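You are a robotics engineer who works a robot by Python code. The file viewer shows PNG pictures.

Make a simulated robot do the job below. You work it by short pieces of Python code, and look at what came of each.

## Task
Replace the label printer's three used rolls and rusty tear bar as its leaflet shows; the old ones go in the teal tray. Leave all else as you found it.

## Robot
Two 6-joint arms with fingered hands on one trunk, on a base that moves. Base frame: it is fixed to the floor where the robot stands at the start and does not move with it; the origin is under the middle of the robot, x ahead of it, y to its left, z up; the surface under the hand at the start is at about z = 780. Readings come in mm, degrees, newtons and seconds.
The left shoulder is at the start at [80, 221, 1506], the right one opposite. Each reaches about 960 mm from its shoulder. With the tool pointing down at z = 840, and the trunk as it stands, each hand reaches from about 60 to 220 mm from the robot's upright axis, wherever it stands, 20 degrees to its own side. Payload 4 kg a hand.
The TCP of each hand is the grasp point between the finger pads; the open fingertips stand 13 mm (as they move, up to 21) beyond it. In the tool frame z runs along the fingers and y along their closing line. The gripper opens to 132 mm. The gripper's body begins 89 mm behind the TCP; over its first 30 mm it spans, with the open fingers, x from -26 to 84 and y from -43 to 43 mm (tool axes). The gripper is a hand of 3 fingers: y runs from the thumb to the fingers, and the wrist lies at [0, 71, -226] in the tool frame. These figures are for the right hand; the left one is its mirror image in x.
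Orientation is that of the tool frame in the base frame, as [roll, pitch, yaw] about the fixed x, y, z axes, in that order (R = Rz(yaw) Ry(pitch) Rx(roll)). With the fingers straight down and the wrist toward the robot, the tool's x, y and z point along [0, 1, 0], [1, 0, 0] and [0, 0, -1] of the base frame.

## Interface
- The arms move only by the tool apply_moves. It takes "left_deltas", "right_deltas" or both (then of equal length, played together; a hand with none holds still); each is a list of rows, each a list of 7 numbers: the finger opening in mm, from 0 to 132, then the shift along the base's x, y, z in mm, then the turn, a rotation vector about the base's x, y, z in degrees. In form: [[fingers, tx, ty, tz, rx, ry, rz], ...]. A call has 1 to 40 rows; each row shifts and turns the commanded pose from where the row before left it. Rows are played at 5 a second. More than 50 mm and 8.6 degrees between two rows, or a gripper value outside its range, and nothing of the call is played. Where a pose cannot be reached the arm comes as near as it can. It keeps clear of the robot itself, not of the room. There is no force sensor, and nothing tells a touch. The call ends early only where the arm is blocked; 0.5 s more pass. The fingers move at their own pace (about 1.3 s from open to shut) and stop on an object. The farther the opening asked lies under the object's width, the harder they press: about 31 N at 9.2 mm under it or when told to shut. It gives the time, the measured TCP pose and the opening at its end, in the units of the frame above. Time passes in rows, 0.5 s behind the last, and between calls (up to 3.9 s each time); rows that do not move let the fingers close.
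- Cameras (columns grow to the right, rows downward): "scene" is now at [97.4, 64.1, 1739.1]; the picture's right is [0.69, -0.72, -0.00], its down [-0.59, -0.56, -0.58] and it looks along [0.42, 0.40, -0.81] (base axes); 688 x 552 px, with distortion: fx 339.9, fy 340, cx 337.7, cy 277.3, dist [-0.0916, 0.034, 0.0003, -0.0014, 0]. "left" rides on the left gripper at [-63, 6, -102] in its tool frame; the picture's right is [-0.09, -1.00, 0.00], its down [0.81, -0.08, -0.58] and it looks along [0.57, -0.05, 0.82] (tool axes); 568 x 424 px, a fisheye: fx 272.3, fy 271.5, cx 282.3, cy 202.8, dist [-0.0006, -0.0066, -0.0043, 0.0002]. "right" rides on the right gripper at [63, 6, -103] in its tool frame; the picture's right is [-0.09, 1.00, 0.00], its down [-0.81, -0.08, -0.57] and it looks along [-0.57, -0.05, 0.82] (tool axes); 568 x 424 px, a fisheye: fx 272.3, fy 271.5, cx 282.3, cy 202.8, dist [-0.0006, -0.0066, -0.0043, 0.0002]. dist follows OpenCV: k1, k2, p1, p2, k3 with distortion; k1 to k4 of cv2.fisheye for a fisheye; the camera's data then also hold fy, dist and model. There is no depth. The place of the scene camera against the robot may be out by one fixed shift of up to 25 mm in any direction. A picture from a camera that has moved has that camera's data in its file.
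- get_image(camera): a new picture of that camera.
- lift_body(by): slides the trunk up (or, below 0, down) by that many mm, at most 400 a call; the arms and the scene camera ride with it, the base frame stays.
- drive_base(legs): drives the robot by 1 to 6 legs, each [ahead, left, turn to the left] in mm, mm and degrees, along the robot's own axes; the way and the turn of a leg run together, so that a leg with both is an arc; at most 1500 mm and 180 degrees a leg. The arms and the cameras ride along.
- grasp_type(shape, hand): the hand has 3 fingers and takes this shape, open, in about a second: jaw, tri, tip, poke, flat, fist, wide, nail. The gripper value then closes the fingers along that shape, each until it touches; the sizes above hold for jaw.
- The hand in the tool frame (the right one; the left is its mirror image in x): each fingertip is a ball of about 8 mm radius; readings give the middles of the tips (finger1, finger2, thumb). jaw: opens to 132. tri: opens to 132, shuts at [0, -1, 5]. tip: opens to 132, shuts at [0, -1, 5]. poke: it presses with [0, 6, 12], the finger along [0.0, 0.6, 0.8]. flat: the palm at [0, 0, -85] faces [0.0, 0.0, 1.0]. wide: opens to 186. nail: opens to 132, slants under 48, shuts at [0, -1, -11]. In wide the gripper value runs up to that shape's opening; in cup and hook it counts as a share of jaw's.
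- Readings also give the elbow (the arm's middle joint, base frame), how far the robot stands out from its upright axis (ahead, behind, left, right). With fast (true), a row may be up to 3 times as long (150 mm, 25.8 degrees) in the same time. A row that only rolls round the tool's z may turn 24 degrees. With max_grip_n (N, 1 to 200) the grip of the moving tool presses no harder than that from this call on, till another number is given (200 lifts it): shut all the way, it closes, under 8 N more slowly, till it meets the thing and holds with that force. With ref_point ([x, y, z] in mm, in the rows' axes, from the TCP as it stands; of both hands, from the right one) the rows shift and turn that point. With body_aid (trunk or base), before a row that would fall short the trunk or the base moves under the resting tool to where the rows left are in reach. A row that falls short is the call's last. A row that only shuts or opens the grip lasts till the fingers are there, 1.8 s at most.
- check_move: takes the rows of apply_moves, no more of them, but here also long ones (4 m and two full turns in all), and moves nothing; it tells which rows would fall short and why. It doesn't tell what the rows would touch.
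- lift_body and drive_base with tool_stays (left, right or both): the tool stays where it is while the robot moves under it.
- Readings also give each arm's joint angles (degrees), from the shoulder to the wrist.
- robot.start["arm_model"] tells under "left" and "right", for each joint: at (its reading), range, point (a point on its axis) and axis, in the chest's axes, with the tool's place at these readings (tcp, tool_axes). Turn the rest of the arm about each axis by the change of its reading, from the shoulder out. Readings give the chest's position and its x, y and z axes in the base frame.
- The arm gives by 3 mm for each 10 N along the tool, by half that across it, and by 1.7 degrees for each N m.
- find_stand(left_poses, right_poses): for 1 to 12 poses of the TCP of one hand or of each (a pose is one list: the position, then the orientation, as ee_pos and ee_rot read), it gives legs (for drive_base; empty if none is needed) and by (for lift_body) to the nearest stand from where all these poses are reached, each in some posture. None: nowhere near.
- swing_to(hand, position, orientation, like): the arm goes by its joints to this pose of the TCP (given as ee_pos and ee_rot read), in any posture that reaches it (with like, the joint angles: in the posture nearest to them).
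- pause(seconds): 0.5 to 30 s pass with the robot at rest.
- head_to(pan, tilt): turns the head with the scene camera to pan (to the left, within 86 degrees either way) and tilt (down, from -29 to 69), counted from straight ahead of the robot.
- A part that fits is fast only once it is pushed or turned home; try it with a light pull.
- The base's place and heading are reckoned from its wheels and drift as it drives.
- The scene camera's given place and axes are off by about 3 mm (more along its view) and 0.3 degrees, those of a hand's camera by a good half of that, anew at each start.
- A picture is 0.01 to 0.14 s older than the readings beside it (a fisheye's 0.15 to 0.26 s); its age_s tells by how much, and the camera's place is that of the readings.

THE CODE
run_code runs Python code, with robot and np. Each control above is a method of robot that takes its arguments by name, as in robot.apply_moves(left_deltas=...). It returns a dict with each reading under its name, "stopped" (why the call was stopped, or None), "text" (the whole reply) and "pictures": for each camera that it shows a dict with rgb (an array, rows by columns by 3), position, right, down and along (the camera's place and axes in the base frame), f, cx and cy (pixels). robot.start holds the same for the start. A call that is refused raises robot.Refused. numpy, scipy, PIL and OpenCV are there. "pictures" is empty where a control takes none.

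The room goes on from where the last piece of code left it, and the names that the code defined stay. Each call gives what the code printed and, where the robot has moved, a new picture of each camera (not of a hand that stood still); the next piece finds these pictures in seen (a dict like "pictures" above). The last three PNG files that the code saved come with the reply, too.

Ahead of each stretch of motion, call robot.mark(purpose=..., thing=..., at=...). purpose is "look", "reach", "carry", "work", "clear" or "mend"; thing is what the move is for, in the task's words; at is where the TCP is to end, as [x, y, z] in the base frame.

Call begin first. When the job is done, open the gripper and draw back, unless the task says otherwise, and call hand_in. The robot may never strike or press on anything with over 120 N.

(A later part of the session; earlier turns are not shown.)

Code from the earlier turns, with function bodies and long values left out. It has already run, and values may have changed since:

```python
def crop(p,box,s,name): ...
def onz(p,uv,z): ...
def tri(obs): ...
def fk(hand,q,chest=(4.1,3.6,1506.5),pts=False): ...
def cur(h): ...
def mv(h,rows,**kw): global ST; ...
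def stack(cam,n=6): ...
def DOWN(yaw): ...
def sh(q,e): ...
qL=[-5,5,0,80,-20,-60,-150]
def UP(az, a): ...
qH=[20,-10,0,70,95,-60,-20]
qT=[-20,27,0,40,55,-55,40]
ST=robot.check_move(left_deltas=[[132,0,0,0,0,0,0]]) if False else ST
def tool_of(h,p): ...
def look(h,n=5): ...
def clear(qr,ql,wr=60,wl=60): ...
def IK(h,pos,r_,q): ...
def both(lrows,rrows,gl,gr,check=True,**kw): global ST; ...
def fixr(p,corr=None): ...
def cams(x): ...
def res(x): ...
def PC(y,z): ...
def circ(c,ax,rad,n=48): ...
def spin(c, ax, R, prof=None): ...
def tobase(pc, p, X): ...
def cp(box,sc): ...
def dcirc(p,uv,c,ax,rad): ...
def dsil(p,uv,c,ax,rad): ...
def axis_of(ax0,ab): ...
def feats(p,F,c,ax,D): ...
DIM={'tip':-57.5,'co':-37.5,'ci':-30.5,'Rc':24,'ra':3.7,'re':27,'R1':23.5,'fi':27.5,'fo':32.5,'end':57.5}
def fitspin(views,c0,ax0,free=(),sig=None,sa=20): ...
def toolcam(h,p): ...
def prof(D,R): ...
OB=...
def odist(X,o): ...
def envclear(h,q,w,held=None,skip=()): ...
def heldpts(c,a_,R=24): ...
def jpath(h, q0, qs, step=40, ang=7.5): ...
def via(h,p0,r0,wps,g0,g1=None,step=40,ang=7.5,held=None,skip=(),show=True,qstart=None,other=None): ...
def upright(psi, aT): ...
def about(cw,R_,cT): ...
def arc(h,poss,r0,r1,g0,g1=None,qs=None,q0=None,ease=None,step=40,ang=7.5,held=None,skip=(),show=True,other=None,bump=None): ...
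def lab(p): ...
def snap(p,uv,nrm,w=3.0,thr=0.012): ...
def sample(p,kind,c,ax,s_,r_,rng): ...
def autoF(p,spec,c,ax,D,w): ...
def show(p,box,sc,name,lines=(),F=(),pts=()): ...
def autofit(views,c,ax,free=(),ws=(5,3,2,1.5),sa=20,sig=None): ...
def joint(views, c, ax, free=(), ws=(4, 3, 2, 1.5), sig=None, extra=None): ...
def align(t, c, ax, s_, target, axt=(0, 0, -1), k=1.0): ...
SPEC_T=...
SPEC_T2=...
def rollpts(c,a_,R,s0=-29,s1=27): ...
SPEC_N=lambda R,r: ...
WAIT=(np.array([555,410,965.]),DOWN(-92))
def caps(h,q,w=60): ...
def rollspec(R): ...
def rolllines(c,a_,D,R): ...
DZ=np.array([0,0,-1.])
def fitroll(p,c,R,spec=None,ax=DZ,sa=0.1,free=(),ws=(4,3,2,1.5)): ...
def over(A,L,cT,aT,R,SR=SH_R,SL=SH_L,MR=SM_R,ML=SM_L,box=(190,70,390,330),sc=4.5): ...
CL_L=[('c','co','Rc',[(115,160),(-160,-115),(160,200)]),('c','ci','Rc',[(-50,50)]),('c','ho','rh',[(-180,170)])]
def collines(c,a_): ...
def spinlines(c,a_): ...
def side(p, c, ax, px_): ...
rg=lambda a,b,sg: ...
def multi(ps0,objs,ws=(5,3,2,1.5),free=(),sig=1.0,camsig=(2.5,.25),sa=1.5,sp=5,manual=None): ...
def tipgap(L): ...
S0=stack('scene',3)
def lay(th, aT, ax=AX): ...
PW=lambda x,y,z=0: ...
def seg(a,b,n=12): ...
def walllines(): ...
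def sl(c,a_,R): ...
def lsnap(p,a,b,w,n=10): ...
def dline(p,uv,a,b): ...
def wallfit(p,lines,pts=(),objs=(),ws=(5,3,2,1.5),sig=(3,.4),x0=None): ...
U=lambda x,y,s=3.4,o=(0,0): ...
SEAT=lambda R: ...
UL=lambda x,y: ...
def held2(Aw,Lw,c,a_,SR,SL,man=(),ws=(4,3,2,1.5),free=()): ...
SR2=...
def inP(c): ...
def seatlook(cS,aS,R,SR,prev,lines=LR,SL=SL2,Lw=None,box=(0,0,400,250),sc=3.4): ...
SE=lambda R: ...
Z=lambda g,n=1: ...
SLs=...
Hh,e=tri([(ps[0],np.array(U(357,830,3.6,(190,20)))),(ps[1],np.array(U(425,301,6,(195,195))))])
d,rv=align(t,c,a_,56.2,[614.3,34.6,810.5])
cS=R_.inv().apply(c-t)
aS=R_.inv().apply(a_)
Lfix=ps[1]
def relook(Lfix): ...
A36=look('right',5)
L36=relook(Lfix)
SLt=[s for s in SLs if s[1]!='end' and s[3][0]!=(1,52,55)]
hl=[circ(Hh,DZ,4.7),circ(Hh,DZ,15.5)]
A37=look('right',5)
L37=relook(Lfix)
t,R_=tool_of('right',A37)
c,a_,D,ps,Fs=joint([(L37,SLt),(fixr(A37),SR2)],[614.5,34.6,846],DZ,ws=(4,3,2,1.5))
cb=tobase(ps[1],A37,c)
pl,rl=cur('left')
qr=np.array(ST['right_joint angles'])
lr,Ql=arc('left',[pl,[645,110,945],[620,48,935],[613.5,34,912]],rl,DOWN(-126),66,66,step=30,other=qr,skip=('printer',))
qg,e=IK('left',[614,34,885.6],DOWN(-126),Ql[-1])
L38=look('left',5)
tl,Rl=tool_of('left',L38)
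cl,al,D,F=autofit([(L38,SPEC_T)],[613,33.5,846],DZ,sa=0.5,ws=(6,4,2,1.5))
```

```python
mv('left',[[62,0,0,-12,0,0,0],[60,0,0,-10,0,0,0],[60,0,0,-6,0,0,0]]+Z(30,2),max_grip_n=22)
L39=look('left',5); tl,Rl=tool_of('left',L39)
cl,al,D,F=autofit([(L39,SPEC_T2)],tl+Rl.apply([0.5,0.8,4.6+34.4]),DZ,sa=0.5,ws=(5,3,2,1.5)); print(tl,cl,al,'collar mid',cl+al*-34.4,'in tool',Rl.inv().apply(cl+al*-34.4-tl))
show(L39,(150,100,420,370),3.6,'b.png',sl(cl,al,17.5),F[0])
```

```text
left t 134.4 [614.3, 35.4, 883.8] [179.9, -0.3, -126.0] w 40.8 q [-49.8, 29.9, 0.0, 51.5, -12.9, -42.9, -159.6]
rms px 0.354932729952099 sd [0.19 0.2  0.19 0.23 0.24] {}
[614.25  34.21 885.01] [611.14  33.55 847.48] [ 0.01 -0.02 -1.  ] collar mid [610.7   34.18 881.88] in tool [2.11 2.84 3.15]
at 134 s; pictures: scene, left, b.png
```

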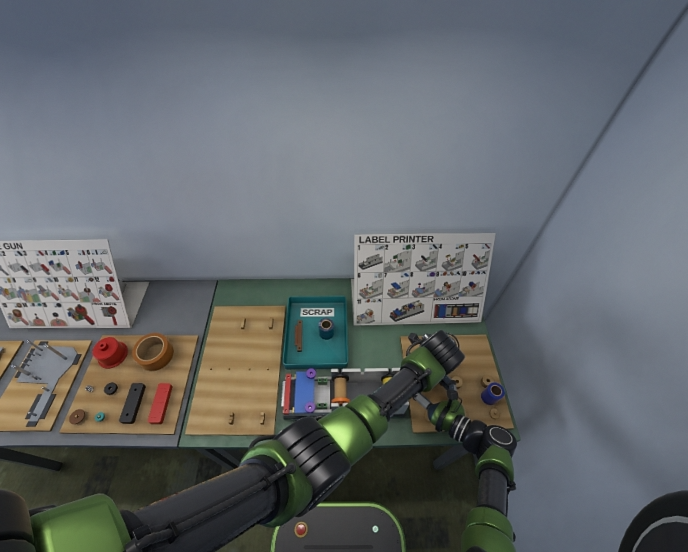

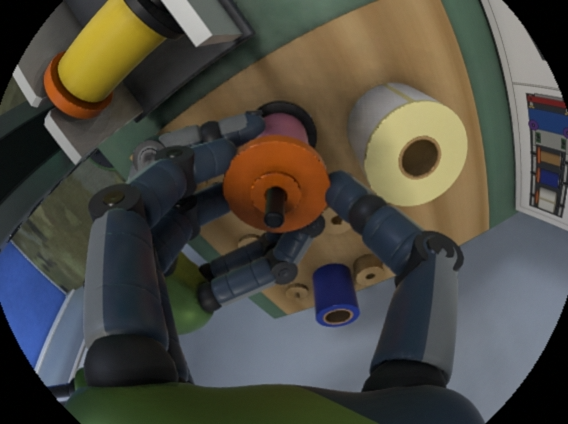

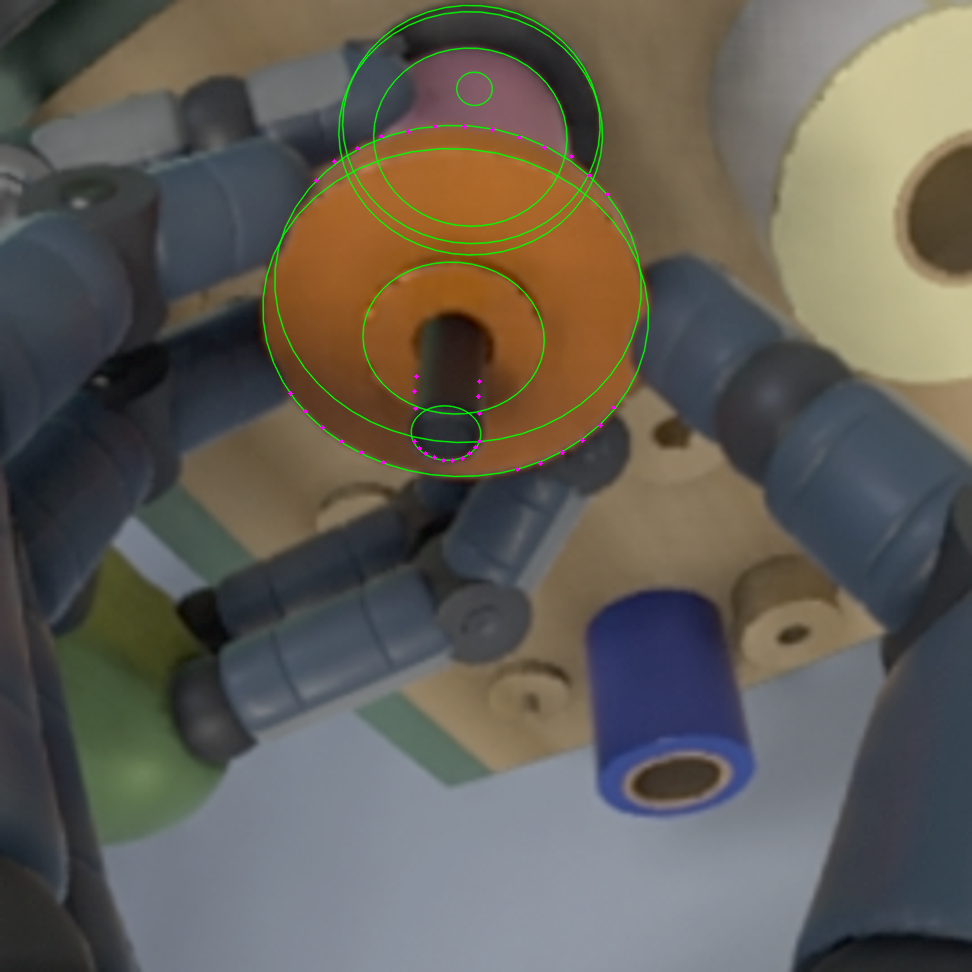

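```python
p,r=cur('left')
robot.mark(purpose='work',thing='orange collar, pulled off the second spindle',at=[float(x) for x in p+[0,0,36]])
mv('left',[[30,0,0,z,0,0,0] for z in (2,3,4,6,9,12)]+Z(30))
L40=look('left',5); A40=look('right',5); tl,Rl=tool_of('left',L40)
cl,al,D,F=autofit([(L40,CL_L)],tl+Rl.apply([2,2,3.5+34.4]),DZ,sa=1,ws=(5,3,2,1.5)); print(tl,cl,al,'collar mid',cl+al*-34.4,'in tool',Rl.inv().apply(cl+al*-34.4-tl))
show(L40,(150,100,420,370),3.6,'b.png',[circ(cl+al*s_,al,r_) for s_,r_ in ((-38.1,24),(-30.6,24),(-40.9,4.5))],F[0]); crop(A40,(150,0,420,270),3.6,'a.png')
```

```text
left t 136.1 [612.0, 35.5, 920.5] [179.9, -0.3, -126.0] w 40.6 q [-49.9, 28.1, 0.0, 60.7, -11.5, -50.1, -161.6]
rms px 0.3074002728312192 sd [0.27 0.32 0.25 0.36 0.36] {}
[612.09  34.13 920.12] [608.45  33.68 882.53] [-0.   -0.01 -1.  ] collar mid [608.52  34.05 916.93] in tool [2.15 2.83 3.21]
at 136 s; pictures: scene, left, b.png, a.png
```

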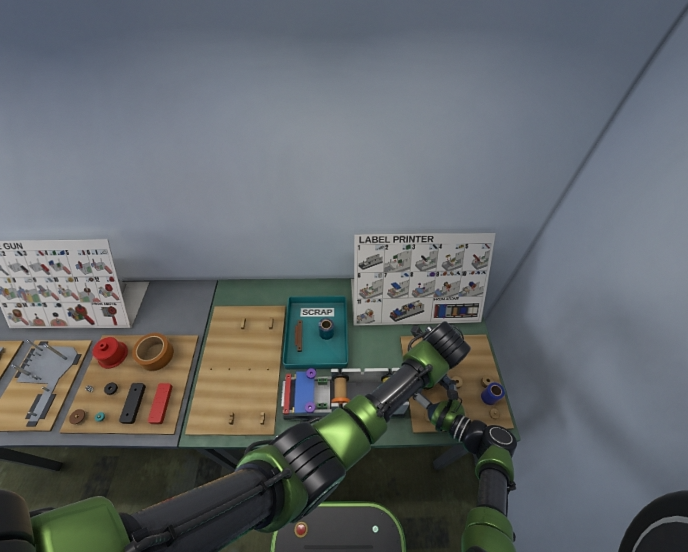

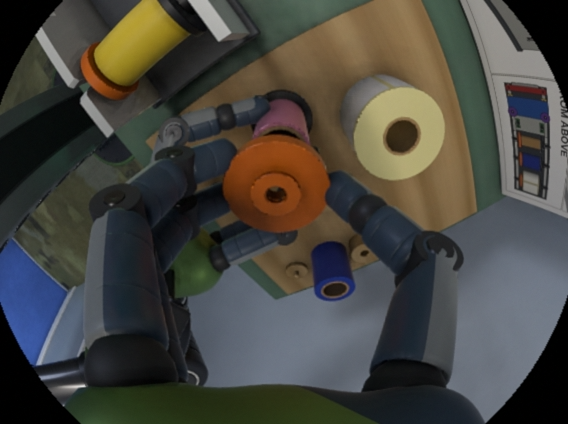

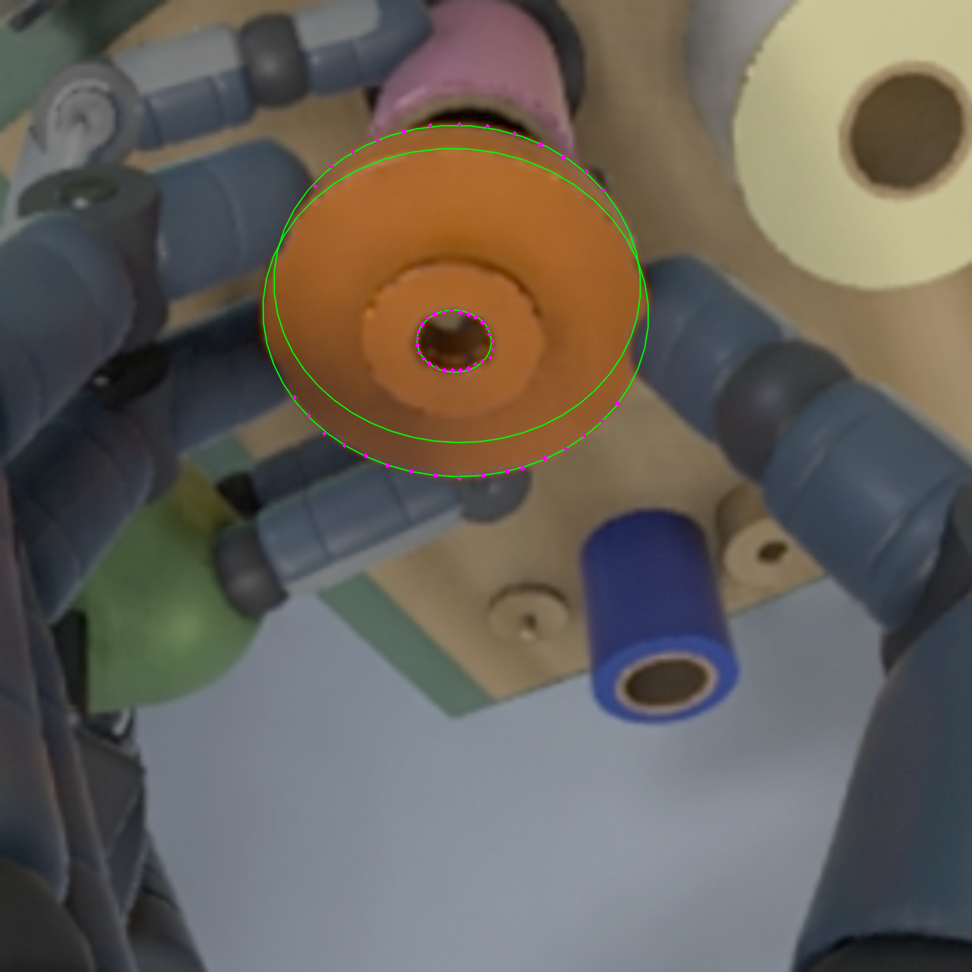

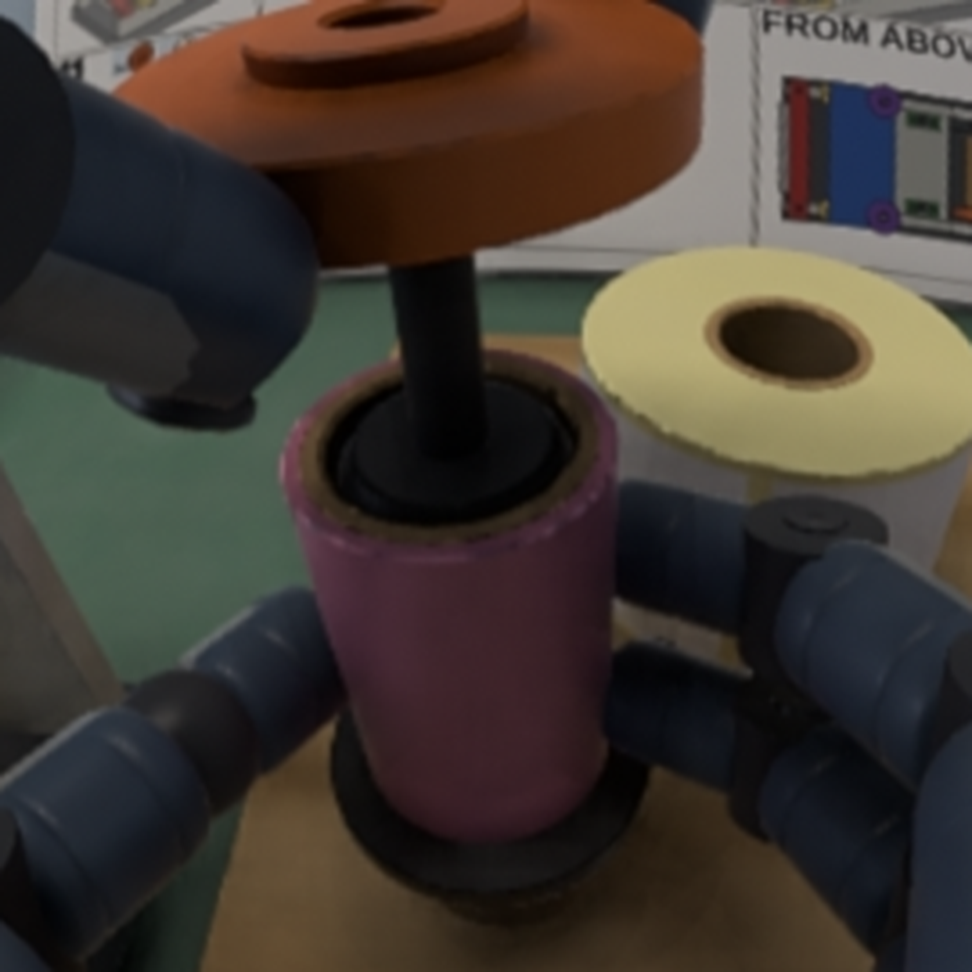

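```python
cC=Rl.inv().apply(cl+al*-34.4-tl)
OB['oldrib']=('c',[795,320],24,841); OB['bar']=('b',[722,393,780],[838,413,797])
print(WAIT)
qW,e=IK('left',WAIT[0],WAIT[1],qL); print(sh(qW,e))
def drop(cxy,R_,R):
    X=R_.apply(rollpts(cS,aS,R)); z=785.5-X[:,2].min(); cw=R_.apply(cS); return np.array([cxy[0]-cw[0],cxy[1]-cw[1],z])
res=[]
import itertools
for (x,y),az,a in itertools.product([(705,360),(720,360),(740,362),(705,320),(720,320),(735,300),(705,290),(850,350),(860,300)],(0,20,40,60,75,90),(20,30,40,50,60)):
    R_=UP(az,a); tg=drop((x,y),R_,17.5); q,e=IK('right',tg,R_,qT)
    if e>0.5 or abs(q[5])>108: continue
    ec=envclear('right',q,52,rollpts(cS,aS,17.5),('table',))[0]; oc=clear(q,qW,50,41)[0]
    if ec[0]>=4 and oc[0]>20: res.append((a,-ec[0],x,y,az,ec,oc[0],np.round(q).tolist()))
for r_ in sorted(res)[:25]: print(r_)
```

```text
(array([555., 410., 965.]), Rotation.from_matrix(array([[-0.03, -1.  , -0.  ],
                            [-1.  ,  0.03,  0.  ],
                            [ 0.  ,  0.  , -1.  ]])))
[-16, -12, 0, 118, -10, -67, -165]
(50, -5, 740, 362, 0, (5, 'link', 'printer'), 33, [-31.0, 19.0, 0.0, 47.0, 51.0, -22.0, 66.0])
(50, -5, 740, 362, 20, (5, 'f1a', 'oldrib'), 64, [-24.0, 21.0, 0.0, 44.0, 63.0, -43.0, 39.0])
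(60, -14, 720, 360, 20, (14, 'palm', 'printer'), 54, [-25.0, 21.0, 0.0, 48.0, 52.0, -51.0, 56.0])
(60, -12, 720, 320, 0, (12, 'f2m', 'trayR'), 62, [-26.0, 15.0, 0.0, 58.0, 43.0, -38.0, 78.0])
(60, -12, 720, 360, 0, (12, 'tha', 'bar'), 30, [-30.0, 19.0, 0.0, 52.0, 41.0, -34.0, 82.0])
(60, -12, 720, 360, 40, (12, 'f1m', 'oldrib'), 80, [-20.0, 29.0, 0.0, 35.0, 54.0, -65.0, 35.0])
(60, -12, 740, 362, 0, (12, 'tha', 'bar'), 40, [-29.0, 23.0, 0.0, 46.0, 44.0, -32.0, 78.0])
(60, -9, 720, 320, 20, (9, 'f2m', 'trayR'), 88, [-20.0, 18.0, 0.0, 53.0, 52.0, -55.0, 54.0])
(60, -9, 720, 320, 40, (9, 'f2m', 'trayR'), 111, [-16.0, 26.0, 0.0, 41.0, 52.0, -70.0, 35.0])
(60, -5, 705, 320, 0, (5, 'palm', 'printer'), 57, [-27.0, 12.0, 0.0, 61.0, 41.0, -38.0, 80.0])
(60, -5, 705, 360, 0, (5, 'palm', 'printer'), 22, [-31.0, 16.0, 0.0, 56.0, 39.0, -34.0, 84.0])
(60, -4, 705, 320, 20, (4, 'palm', 'printer'), 83, [-21.0, 15.0, 0.0, 57.0, 51.0, -55.0, 56.0])
(60, -4, 705, 320, 40, (4, 'tha', 'trayN'), 103, [-16.0, 22.0, 0.0, 47.0, 52.0, -71.0, 37.0])
(60, -4, 705, 360, 20, (4, 'palm', 'printer'), 47, [-25.0, 18.0, 0.0, 53.0, 51.0, -51.0, 58.0])
(60, -4, 705, 360, 40, (4, 'tha', 'trayN'), 73, [-21.0, 25.0, 0.0, 42.0, 53.0, -67.0, 38.0])
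(60, -4, 740, 362, 20, (4, 'f1a', 'oldrib'), 64, [-24.0, 26.0, 0.0, 41.0, 54.0, -49.0, 52.0])
at 136 s; pictures: none, as the robot has not moved
```

```python
res=[]
for x,y,az,a in itertools.product((734,740,746),(352,358,364),(5,12,20,28),(46,50)):
    R_=UP(az,a); tg=drop((x,y),R_,17.5); q,e=IK('right',tg,R_,qT)
    if e>0.5 or abs(q[5])>108: continue
    ec=envclear('right',q,48,rollpts(cS,aS,17.5),('table',))[0]; oc=clear(q,qW,50,41)[0]
    if ec[0]>=4 and oc[0]>20: res.append((-ec[0],a,x,y,az,ec,oc[0],np.round(q).tolist()))
for r_ in sorted(res)[:14]: print(r_)
```

```text
(-9, 50, 734, 364, 28, (9, 'link', 'printer'), 72, [-22.0, 22.0, 0.0, 42.0, 63.0, -51.0, 32.0])
(-8, 50, 734, 358, 28, (8, 'f1a', 'oldrib'), 77, [-21.0, 22.0, 0.0, 43.0, 63.0, -51.0, 32.0])
(-7, 50, 740, 352, 12, (7, 'f1a', 'oldrib'), 59, [-26.0, 19.0, 0.0, 48.0, 60.0, -36.0, 48.0])
(-7, 50, 740, 358, 12, (7, 'link', 'printer'), 54, [-26.0, 19.0, 0.0, 47.0, 60.0, -35.0, 48.0])
(-7, 50, 740, 364, 12, (7, 'link', 'printer'), 49, [-27.0, 20.0, 0.0, 46.0, 61.0, -34.0, 48.0])
(-7, 50, 740, 364, 20, (7, 'f1a', 'oldrib'), 62, [-24.0, 21.0, 0.0, 44.0, 63.0, -43.0, 39.0])
(-7, 50, 746, 364, 5, (7, 'f1a', 'oldrib'), 42, [-29.0, 21.0, 0.0, 45.0, 58.0, -27.0, 55.0])
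(-6, 50, 734, 352, 20, (6, 'link', 'printer'), 69, [-23.0, 19.0, 0.0, 48.0, 62.0, -44.0, 40.0])
(-6, 50, 734, 352, 28, (6, 'f1a', 'oldrib'), 82, [-21.0, 21.0, 0.0, 44.0, 62.0, -52.0, 32.0])
(-6, 50, 734, 358, 20, (6, 'link', 'printer'), 64, [-24.0, 19.0, 0.0, 47.0, 62.0, -44.0, 40.0])
(-6, 50, 734, 364, 20, (6, 'link', 'printer'), 59, [-25.0, 20.0, 0.0, 46.0, 62.0, -43.0, 40.0])
(-6, 50, 740, 352, 5, (6, 'link', 'printer'), 48, [-28.0, 18.0, 0.0, 49.0, 56.0, -29.0, 57.0])
(-6, 50, 740, 358, 5, (6, 'link', 'printer'), 43, [-29.0, 19.0, 0.0, 48.0, 56.0, -28.0, 57.0])
(-6, 50, 740, 364, 5, (6, 'link', 'printer'), 39, [-30.0, 19.0, 0.0, 47.0, 56.0, -27.0, 57.0])
at 136 s; pictures: none, as the robot has not moved
```

```python
pl,rl=cur('left'); p0,r0=cur('right')
lr,Ql=arc('left',[pl,pl+[-1,12,30],[600,150,975],[570,300,975],WAIT[0]],rl,WAIT[1],30,step=40,show=False,other=qr)
print(len(lr))
lift=[3,6,10,13,15,16,17,17]; pad=5
QR=[qr]*pad+[IK('right',p0+[0,0,sum(lift[:k+1])],r0,qr)[0] for k in range(len(lift))]
print([clear(a,Ql[min(k,len(Ql)-1)],32,41)[0] for k,a in enumerate(QR)])
rr=Z(20,pad)+[[20,0,0,z,0,0,0] for z in lift]
robot.mark(purpose='carry',thing='used pink roll, lifted off its spindle (the collar is held aside)',at=[float(x) for x in p0+[0,0,97]])
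both(lr,rr,30,20)
A41=look('right',4); crop(A41,(100,30,480,400),2.8,'a.png')
```

```text
left 11 rows; ik err 0.0 env (54, 'f1a', 'printer') arms (33, 'cam', 'f2a') j6 70 j7 165
11
[(35, 'cam', 'f2a'), (59, 'cam', 'f2a'), (89, 'cam', 'f2a'), (118, 'thb', 'f2a'), (142, 'thb', 'f2a'), (165, 'thb', 'f2a'), (192, 'thb', 'f2a'), (220, 'thb', 'f2a'), (248, 'thb', 'f2a'), (278, 'thb', 'f2a'), (302, 'upper', 'fore'), (300, 'upper', 'fore'), (298, 'upper', 'fore')]
left t 139.8 [556.2, 410.8, 966.8] [-179.9, 0.4, -92.0] w 40.2 q [-17.4, -11.9, 0.0, 118.6, -11.1, -68.1, -164.0]
right t 139.8 [608.8, 36.8, 943.7] [178.1, -69.8, 12.0] w 31.8 q [31.3, -17.5, 0.0, 94.5, 76.0, -80.3, 1.7]
at 140 s; pictures: scene, right, left, a.png
```

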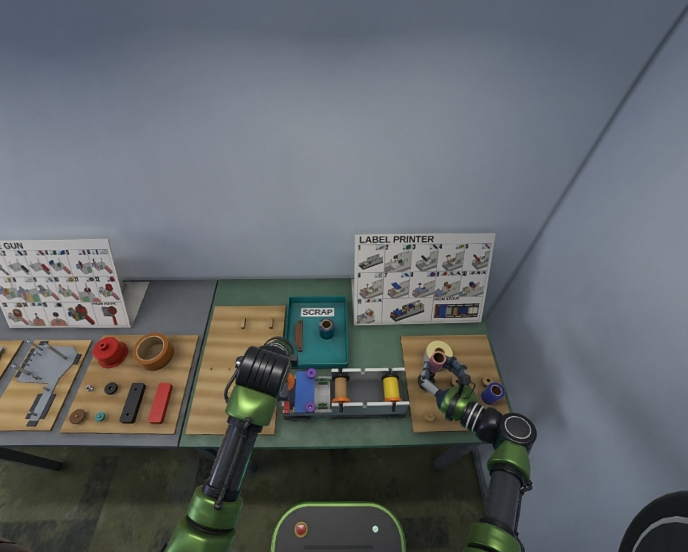

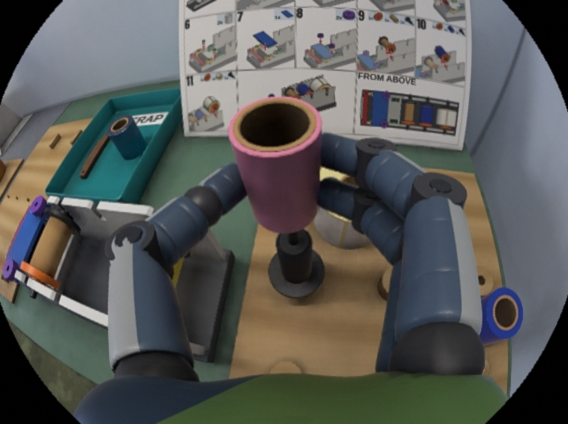

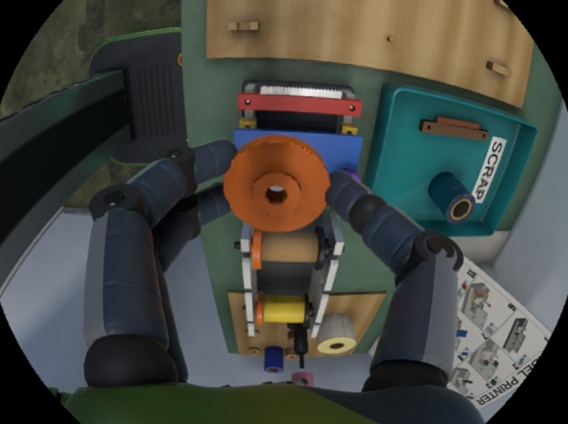

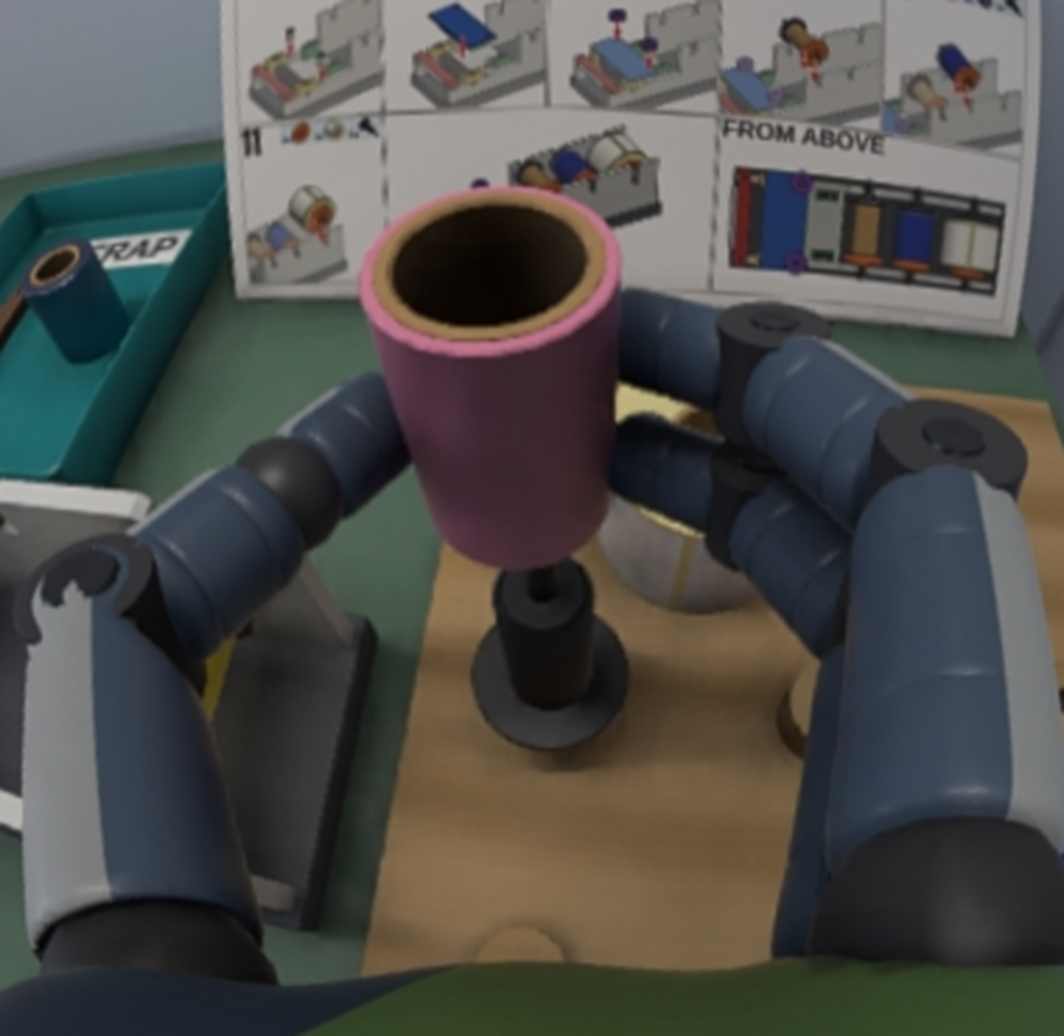

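```python
OB.update({'spindle':('c',[615,35],5,906),'mand':('c',[615,35],12,878),'flange':('c',[615,35],24,820)})
p0,r0=cur('right'); Rd=UP(26,51); tg=drop((734,362),Rd,17.5); print(tg); ql=np.array(ST['left_joint angles'])
rr,Qr=arc('right',[p0,p0+[12,50,6],[665,200,935],[715,325,885],tg+[-2,-4,28],tg],r0,Rd,20,held=rollpts(cS,aS,17.5),skip=('table',),other=ql,ease=([0,0.1,0.8,1],[0,0.1,1,1]),step=36)
last=rr[-1]; rr=rr[:-1]+[[20]+[x*0.65 for x in last[1:]],[20]+[x*0.35 for x in last[1:]]]
print(robot.check_move(right_deltas=rr)['text'][:60])
```

```text
[730.6  360.03 820.56]
[616.  69. 949.] [23, -18, 0, 97, 74, -74, 8] (20, 'held', 'spindle') (271, 'thb', 'f2a')
[625. 101. 949.] [16, -18, 0, 99, 71, -70, 14] (31, 'held', 'printer') (243, 'thb', 'f2a')
[637. 132. 947.] [9, -16, 0, 99, 67, -67, 22] (29, 'held', 'printer') (216, 'thb', 'thm')
[649. 162. 942.] [3, -13, 0, 99, 63, -66, 30] (27, 'held', 'printer') (187, 'thb', 'thm')
[662. 192. 937.] [-2, -9, 0, 96, 59, -66, 37] (27, 'held', 'printer') (158, 'thb', 'thm')
[674. 222. 930.] [-7, -5, 0, 93, 55, -67, 44] (29, 'held', 'printer') (131, 'thb', 'thm')
[685. 252. 921.] [-10, 0, 0, 89, 53, -67, 48] (35, 'held', 'printer') (107, 'thb', 'thm')
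[697. 281. 910.] [-14, 4, 0, 83, 52, -67, 50] (42, 'thm', 'printer') (88, 'thb', 'tha')
[708. 309. 895.] [-17, 9, 0, 75, 52, -64, 51] (41, 'thm', 'printer') (77, 'thb', 'tha')
[719. 335. 878.] [-20, 13, 0, 67, 53, -60, 49] (37, 'thb', 'printer') (67, 'palm', 'thm')
[728. 355. 853.] [-22, 17, 0, 56, 56, -55, 44] (20, 'f1a', 'oldrib') (63, 'link', 'thm')
[731. 360. 821.] [-22, 22, 0, 43, 62, -50, 35] (8, 'palm', 'printer') (68, 'link', 'tha')
right 12 rows; ik err 0.0 env (8, 'palm', 'printer') arms (63, 'link', 'thm') j6 74 j7 51
every row is in reach
right fingertips at the last pose, as
at 140 s; pictures: scene
```

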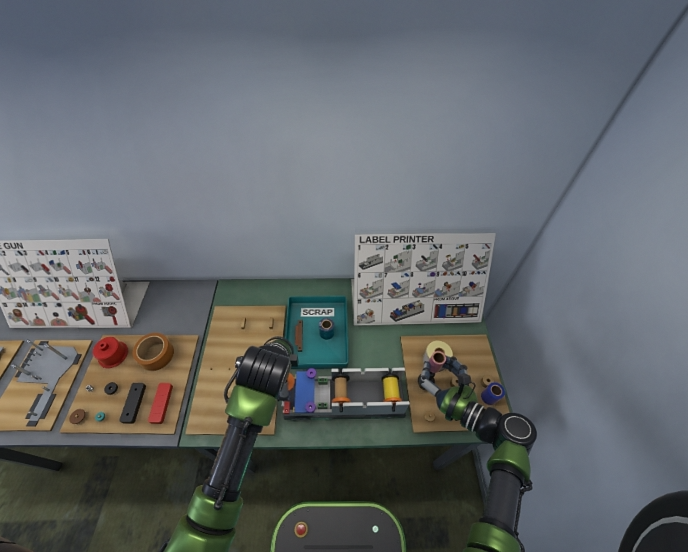

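```python
robot.mark(purpose='carry',thing='used pink roll, into the teal tray',at=[float(x) for x in tg])
mv('right',rr+Z(20))
L42=look('left',3); crop(L42,(330,60,568,300),4,'b.png')
```

```text
right t 143.1 [729.7, 358.1, 820.1] [179.7, -39.4, 26.4] w 31.7 q [-21.9, 20.5, 0.0, 45.7, 61.4, -50.4, 35.7]
at 143 s; pictures: scene, right, b.png
```

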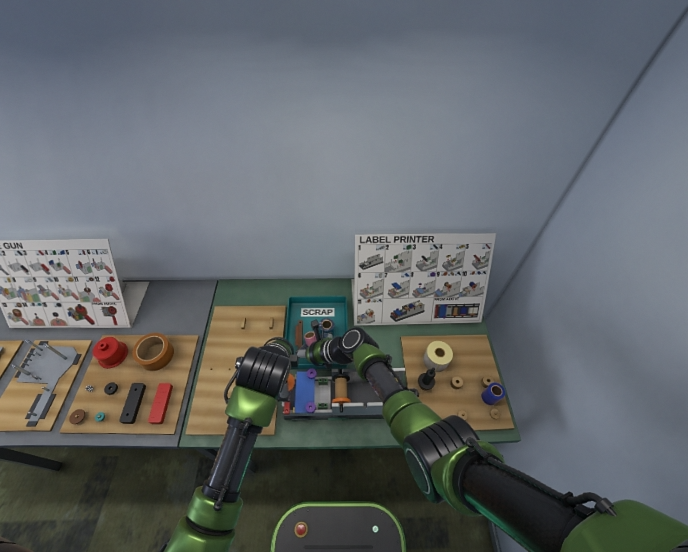

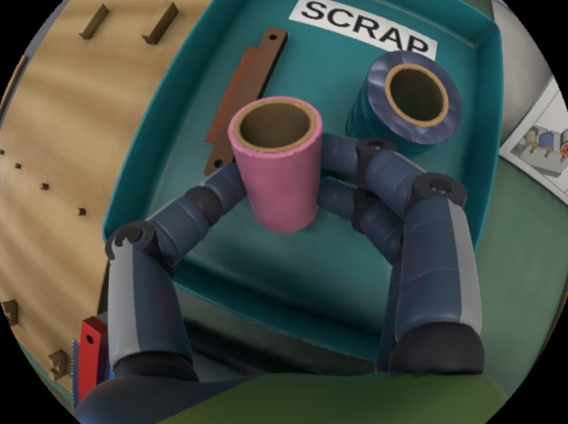

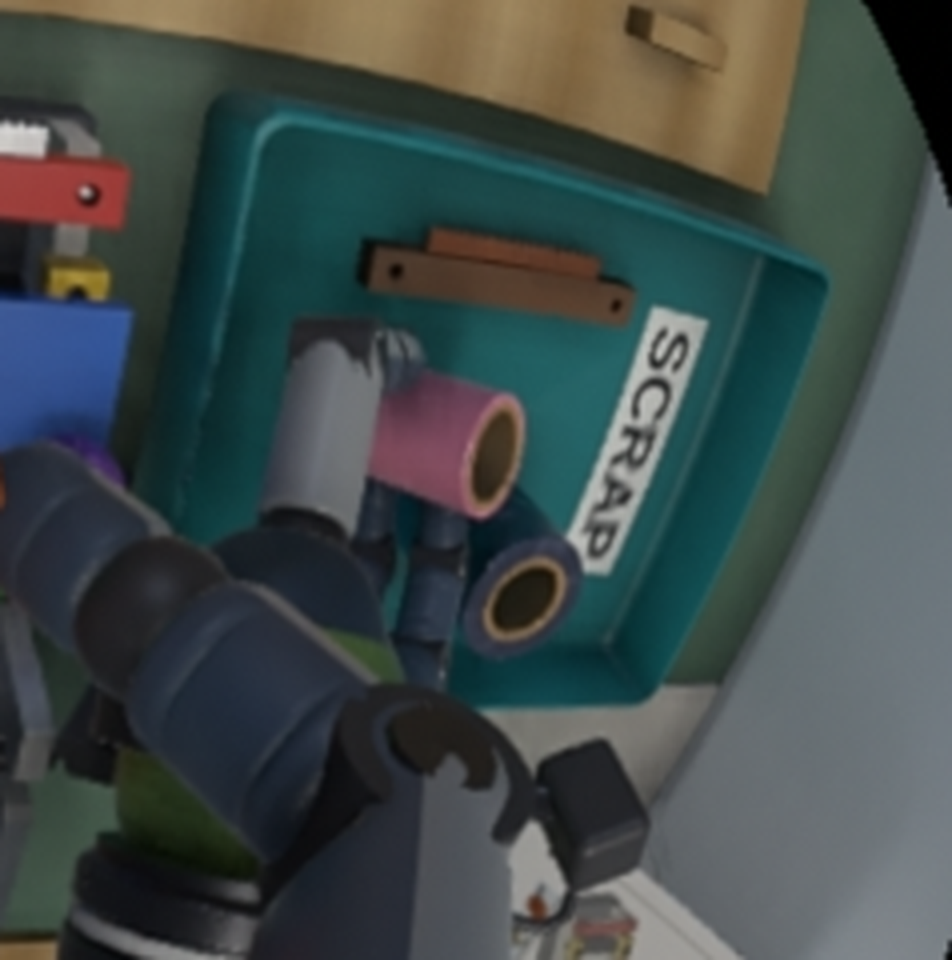

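```python
cb=np.array([573,-150,813.])
spec=[('c','top','Rn',[(-170,170)]),('c','top','Rb',[(-170,170)]),('s',0,'Rn',[(1,-25,20),(-1,-25,20)]),('c','bot','Rn',[(-60,60)])]
DIM['Rn']=22
for nm,P_ in (('L38',L38),('L39',L39),('L40',L40),('A41',fixr(A41))):
    c,a_,D,F=autofit([(P_,spec)],cb,DZ,sa=0.1,free=('Rn',),ws=(5,3,2,1.5)); print(nm,c)
c,a_,D,F=autofit([(L38,spec),(L39,spec),(L40,spec),(fixr(A41),spec[:2])],cb,DZ,sa=0.1,free=('Rn',),ws=(5,3,2,1.5)); print(c)
cB=c.copy(); RB=D['Rn']
show(L39,(290,240,380,340),8,'b.png',rolllines(c,a_,D,RB),F[1]); show(fixr(A41),(450,260,550,370),8,'a.png',rolllines(c,a_,D,RB),F[3])
for az in (-20,-10,0,10):
  for a in (15,18,21):
    R_=UP(az,a); cw=cB+[0,0,1.6]; tg2=about(cw,R_,[1.5,0,4.5]); q,e=IK('right',tg2,R_,qH); print(az,a,sh(q,e),envclear('right',q,60,None,('blue',)))
```

```text
rms px 0.25648778977227865 sd [0.3  0.93 0.71 0.1  0.1 ] {'Rn': np.float64(22.93)}
L38 [ 568.44 -151.93  811.19]
rms px 0.2936052341908539 sd [0.28 0.85 0.55 0.09 0.1 ] {'Rn': np.float64(22.97)}
L39 [ 568.85 -153.82  811.61]
rms px 0.29883039518520427 sd [0.31 0.95 0.74 0.1  0.1 ] {'Rn': np.float64(22.99)}
L40 [ 568.   -153.81  811.18]
rms px 0.31800479248394525 sd [0.21 0.85 0.98 0.1  0.1 ] {'Rn': np.float64(22.85)}
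A41 [ 572.4  -148.45  812.21]
rms px 0.5585053769345034 sd [0.07 0.18 0.13 0.13 0.18] {'Rn': np.float64(22.01)}
[ 571.1  -144.66  817.43]
-20 15 [54, -6, 0, 55, 91, -71, -29] [(7, 'f2m', 'p3'), (10, 'f2a', 'p3')]
-20 18 [54, -7, 0, 59, 88, -70, -24] [(8, 'f2m', 'p3'), (11, 'f2a', 'p3')]
-20 21 [53, -8, 0, 63, 85, -69, -18] [(9, 'f2m', 'p3'), (11, 'f2a', 'table')]
-10 15 [59, 0, 0, 49, 81, -82, -31] [(11, 'f2a', 'table'), (14, 'f2m', 'p3')]
-10 18 [58, -2, 0, 54, 79, -81, -25] [(11, 'f2a', 'table'), (15, 'f2m', 'p3')]
-10 21 [58, -3, 0, 58, 77, -80, -20] [(11, 'f2a', 'table'), (16, 'f2m', 'p3')]
0 15 [61, 7, 0, 40, 73, -91, -35] [(11, 'f2a', 'table'), (14, 'f2m', 'table')]
0 18 [61, 5, 0, 46, 72, -90, -29] [(11, 'f2a', 'table'), (16, 'f2m', 'table')]
0 21 [60, 3, 0, 50, 70, -90, -24] [(11, 'f2a', 'table'), (17, 'f2m', 'table')]
10 15 [62, 19, 0, 21, 65, -95, -44] [(11, 'f2a', 'table'), (14, 'f2m', 'table')]
10 18 [61, 14, 0, 33, 64, -96, -36] [(11, 'f2a', 'table'), (16, 'f2m', 'table')]
10 21 [61, 11, 0, 40, 63, -97, -30] [(11, 'f2a', 'table'), (17, 'f2m', 'table')]
at 143 s; pictures: b.png, a.png
```

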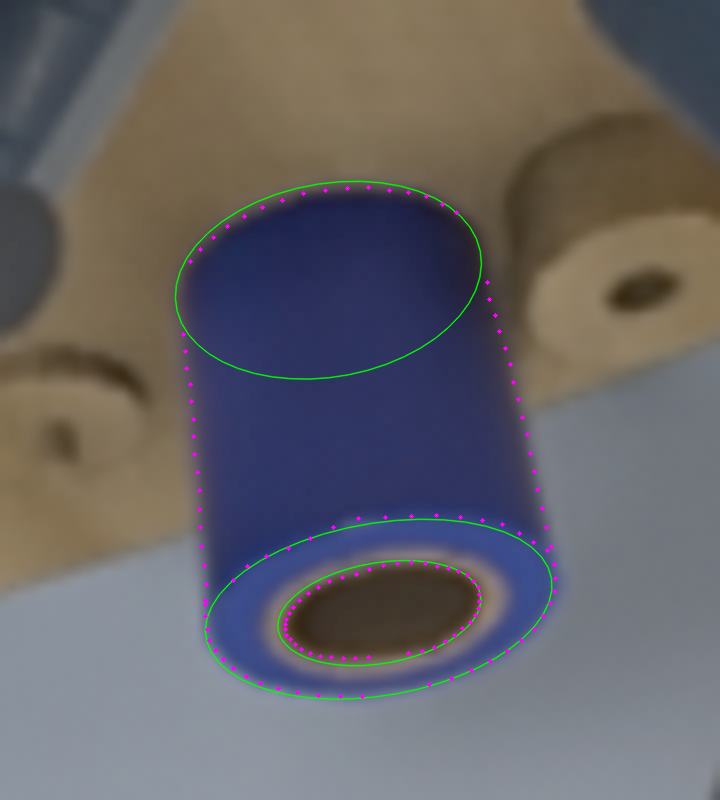

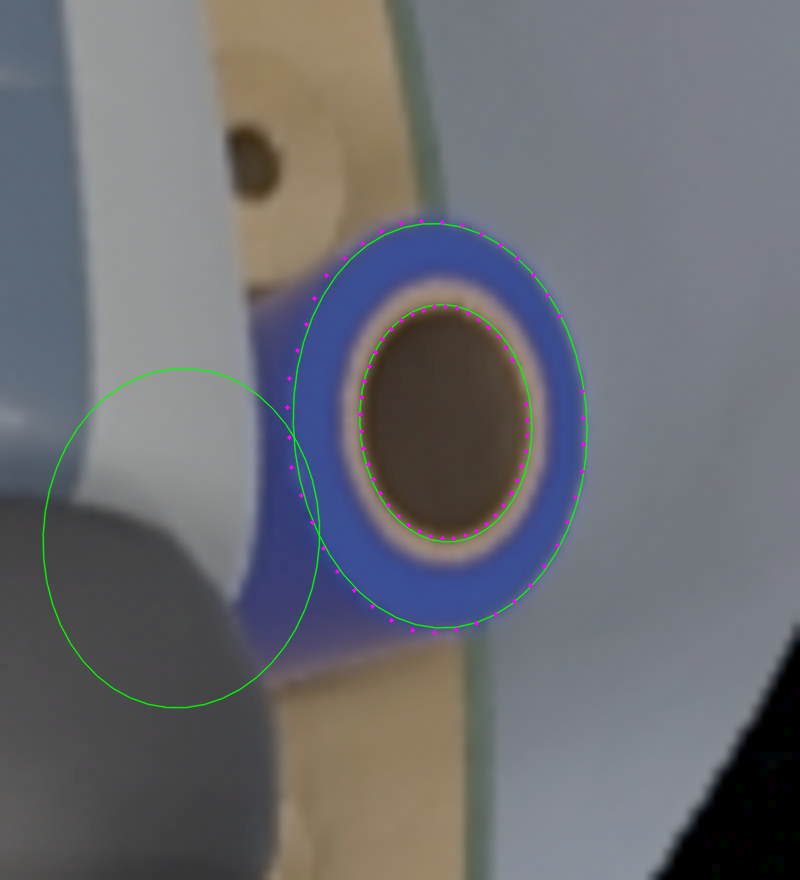

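```python
for uv in ((478,455),(495,500),(512,545)): print(onz(S0,uv,0))
cB=np.array([572.4,-148.6,812.2]); RB=22.8
for az in (-14,-8):
    R_=UP(az,18); tg2=about(cB+[0,0,1],R_,[1.5,0,4.5]); q,e=IK('right',tg2,R_,qH); _,_,J=fk('right',q,tuple(ST['chest position']),True); print(az,sh(q,e),'elbow',J[3],'wrist',J[5],envclear('right',q,64,None,('blue',)))
crop(S0,(400,380,688,552),4,'s.png')
```

```text
[ 529.65 -388.12    0.  ]
[ 342.46 -421.69    0.  ]
[ 179.42 -450.32    0.  ]
-14 [57, -3, 0, 53, 83, -77, -26] elbow [ 212.36   41.29 1128.62] wrist [ 343.98 -159.74  882.27] [(5, 'f2a', 'table'), (10, 'f2m', 'table')]
-8 [59, 1, 0, 49, 78, -83, -28] elbow [ 223.99   20.26 1130.73] wrist [ 346.88 -183.69  882.27] [(5, 'f2a', 'table'), (10, 'f2m', 'table')]
at 143 s; pictures: s.png
```

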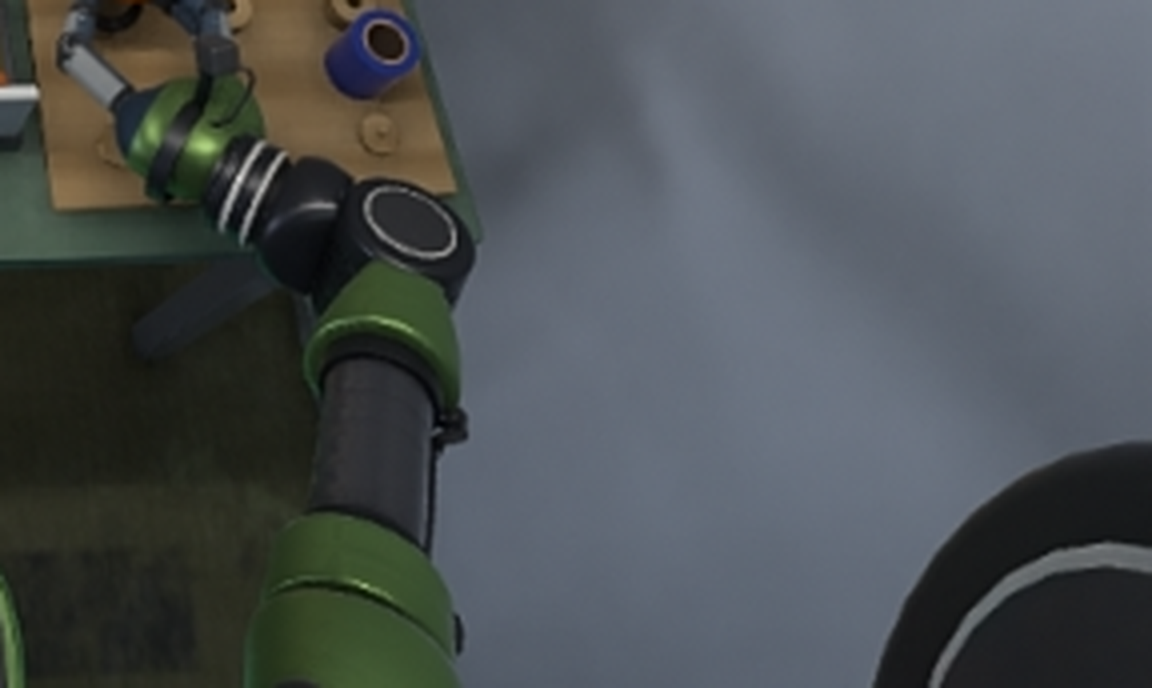

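```python
OB['blue']=('c',[572.4,-148.6],23,843)
p0,r0=cur('right'); Rg=UP(-10,18); tg2=about(cB+[0,0,2.5],Rg,[1.5,0,4.5]); print(tg2)
p1=p0+[-14,-7,45]
rr,Qr=arc('right',[p1,[700,300,905],[660,170,945],[610,20,958],[572,-100,925],tg2+[-10,1,45],tg2],r0,Rg,52,66,skip=('table',),other=ql,step=42,ease=([0,0.08,0.8,1],[0,0.04,1,1]))
last=rr[-1]; rr=rr[:-1]+[[66]+[x*0.65 for x in last[1:]],[66]+[x*0.35 for x in last[1:]]]
robot.mark(purpose='clear',thing='used pink roll, left in the teal tray',at=[float(x) for x in p1])
mv('right',Z(52,2)+[[52,-4,-2,12,0,0,0],[52,-10,-5,33,0,0,0]])
```

```text
[ 567.73 -147.78  814.66]
[706. 320. 892.] [-19, 8, 0, 76, 52, -61, 51] (36, 'thb', 'printer') (67, 'thb', 'tha')
[695. 285. 912.] [-15, 3, 0, 85, 51, -64, 52] (41, 'thm', 'printer') (82, 'thb', 'tha')
[684. 247. 926.] [-11, -2, 0, 92, 51, -64, 51] (45, 'thm', 'printer') (108, 'thb', 'thm')
[672. 209. 938.] [-7, -7, 0, 97, 53, -63, 47] (48, 'tha', 'printer') (140, 'thb', 'thm')
[660. 169. 945.] [-2, -12, 0, 101, 55, -61, 42] (49, 'f2a', 'printer') (174, 'thb', 'thm')
[647. 130. 950.] [4, -16, 0, 103, 59, -59, 36] (46, 'f2a', 'printer') (210, 'thb', 'thm')
[633.  90. 955.] [11, -20, 0, 104, 64, -58, 28] (35, 'f2a', 'spindle') (247, 'thb', 'palm')
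[620.  50. 957.] [19, -22, 0, 104, 70, -59, 19] (36, 'f2a', 'spindle') (281, 'thb', 'palm')
[607.  11. 958.] [27, -23, 0, 103, 75, -63, 12] (41, 'tha', 'spindle') (291, 'upper', 'upper')
[594. -29. 952.] [37, -22, 0, 100, 78, -68, 5] (41, 'tha', 'spindle') (277, 'upper', 'upper')
[582. -67. 940.] [46, -20, 0, 95, 79, -75, 0] (62, 'tha', 'spindle') (272, 'upper', 'fore')
[ 571. -104.  923.] [53, -16, 0, 88, 78, -81, -5] (59, 'f2a', 'blue') (275, 'upper', 'fore')
[ 562. -133.  894.] [59, -12, 0, 79, 77, -85, -10] (31, 'f2a', 'blue') (291, 'upper', 'fore')
[ 558. -147.  855.] [61, -6, 0, 67, 77, -85, -18] (13, 'f2a', 'blue') (313, 'upper', 'fore')
[ 568. -148.  815.] [59, 0, 0, 51, 79, -82, -27] (10, 'f1a', 'blue') (326, 'upper', 'upper')
right 15 rows; ik err 0.0 env (10, 'f1a', 'blue') arms (67, 'thb', 'tha') j6 85 j7 52
right t 145.3 [713.9, 351.2, 865.0] [179.7, -39.3, 26.4] w 52.0 q [-21.8, 13.1, 0.0, 64.7, 54.1, -56.7, 47.9]
at 145 s; pictures: scene, right
```

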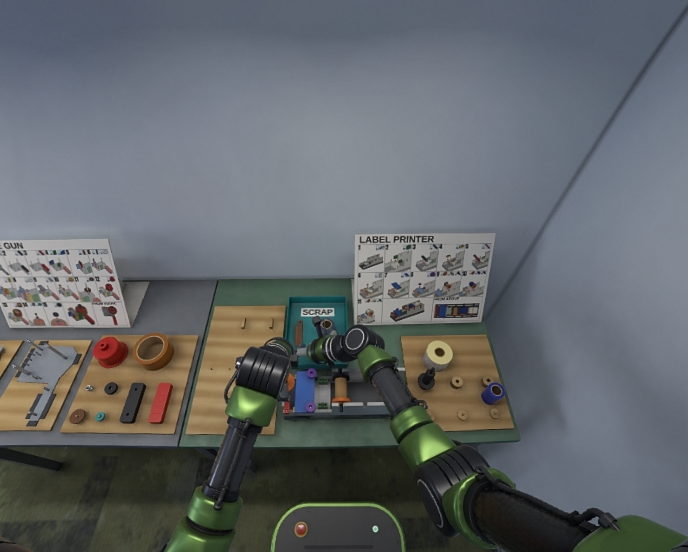

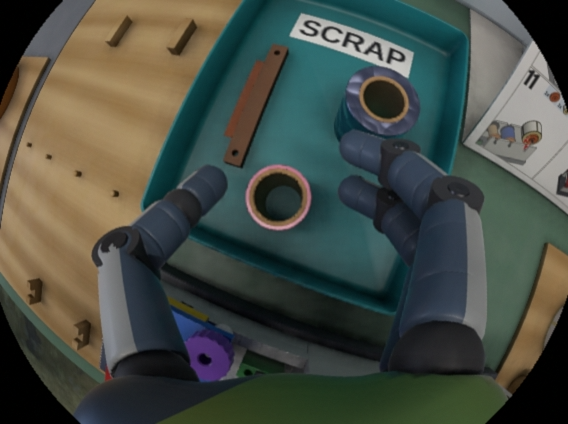

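```python
robot.mark(purpose='reach',thing='new blue ribbon roll',at=[float(x) for x in tg2])
mv('right',rr+Z(66))
A43=look('right',5); t,R_=tool_of('right',A43)
c,a_,D,F=fitroll(fixr(A43),cB,22.8,free=('Rn',),ws=(6,4,2,1.5)); print(t,c,'in tool',R_.inv().apply(c-t))
show(fixr(A43),(130,40,430,320),3.6,'a.png',rolllines(c,a_,D,D['Rn']),F)
```

```text
right t 149.1 [567.4, -148.6, 815.7] [-179.8, -71.9, -10.0] w 65.1 q [58.9, 0.0, 0.0, 51.0, 78.8, -81.9, -26.5]
rms px 0.2353869982392296 sd [0.18 0.03 0.15 0.08 0.06] {'Rn': np.float64(22.9)}
[ 567.07 -147.97  815.08] [ 572.83 -147.77  810.05] in tool [-3.03 -1.18  6.93]
at 149 s; pictures: scene, right, a.png
```

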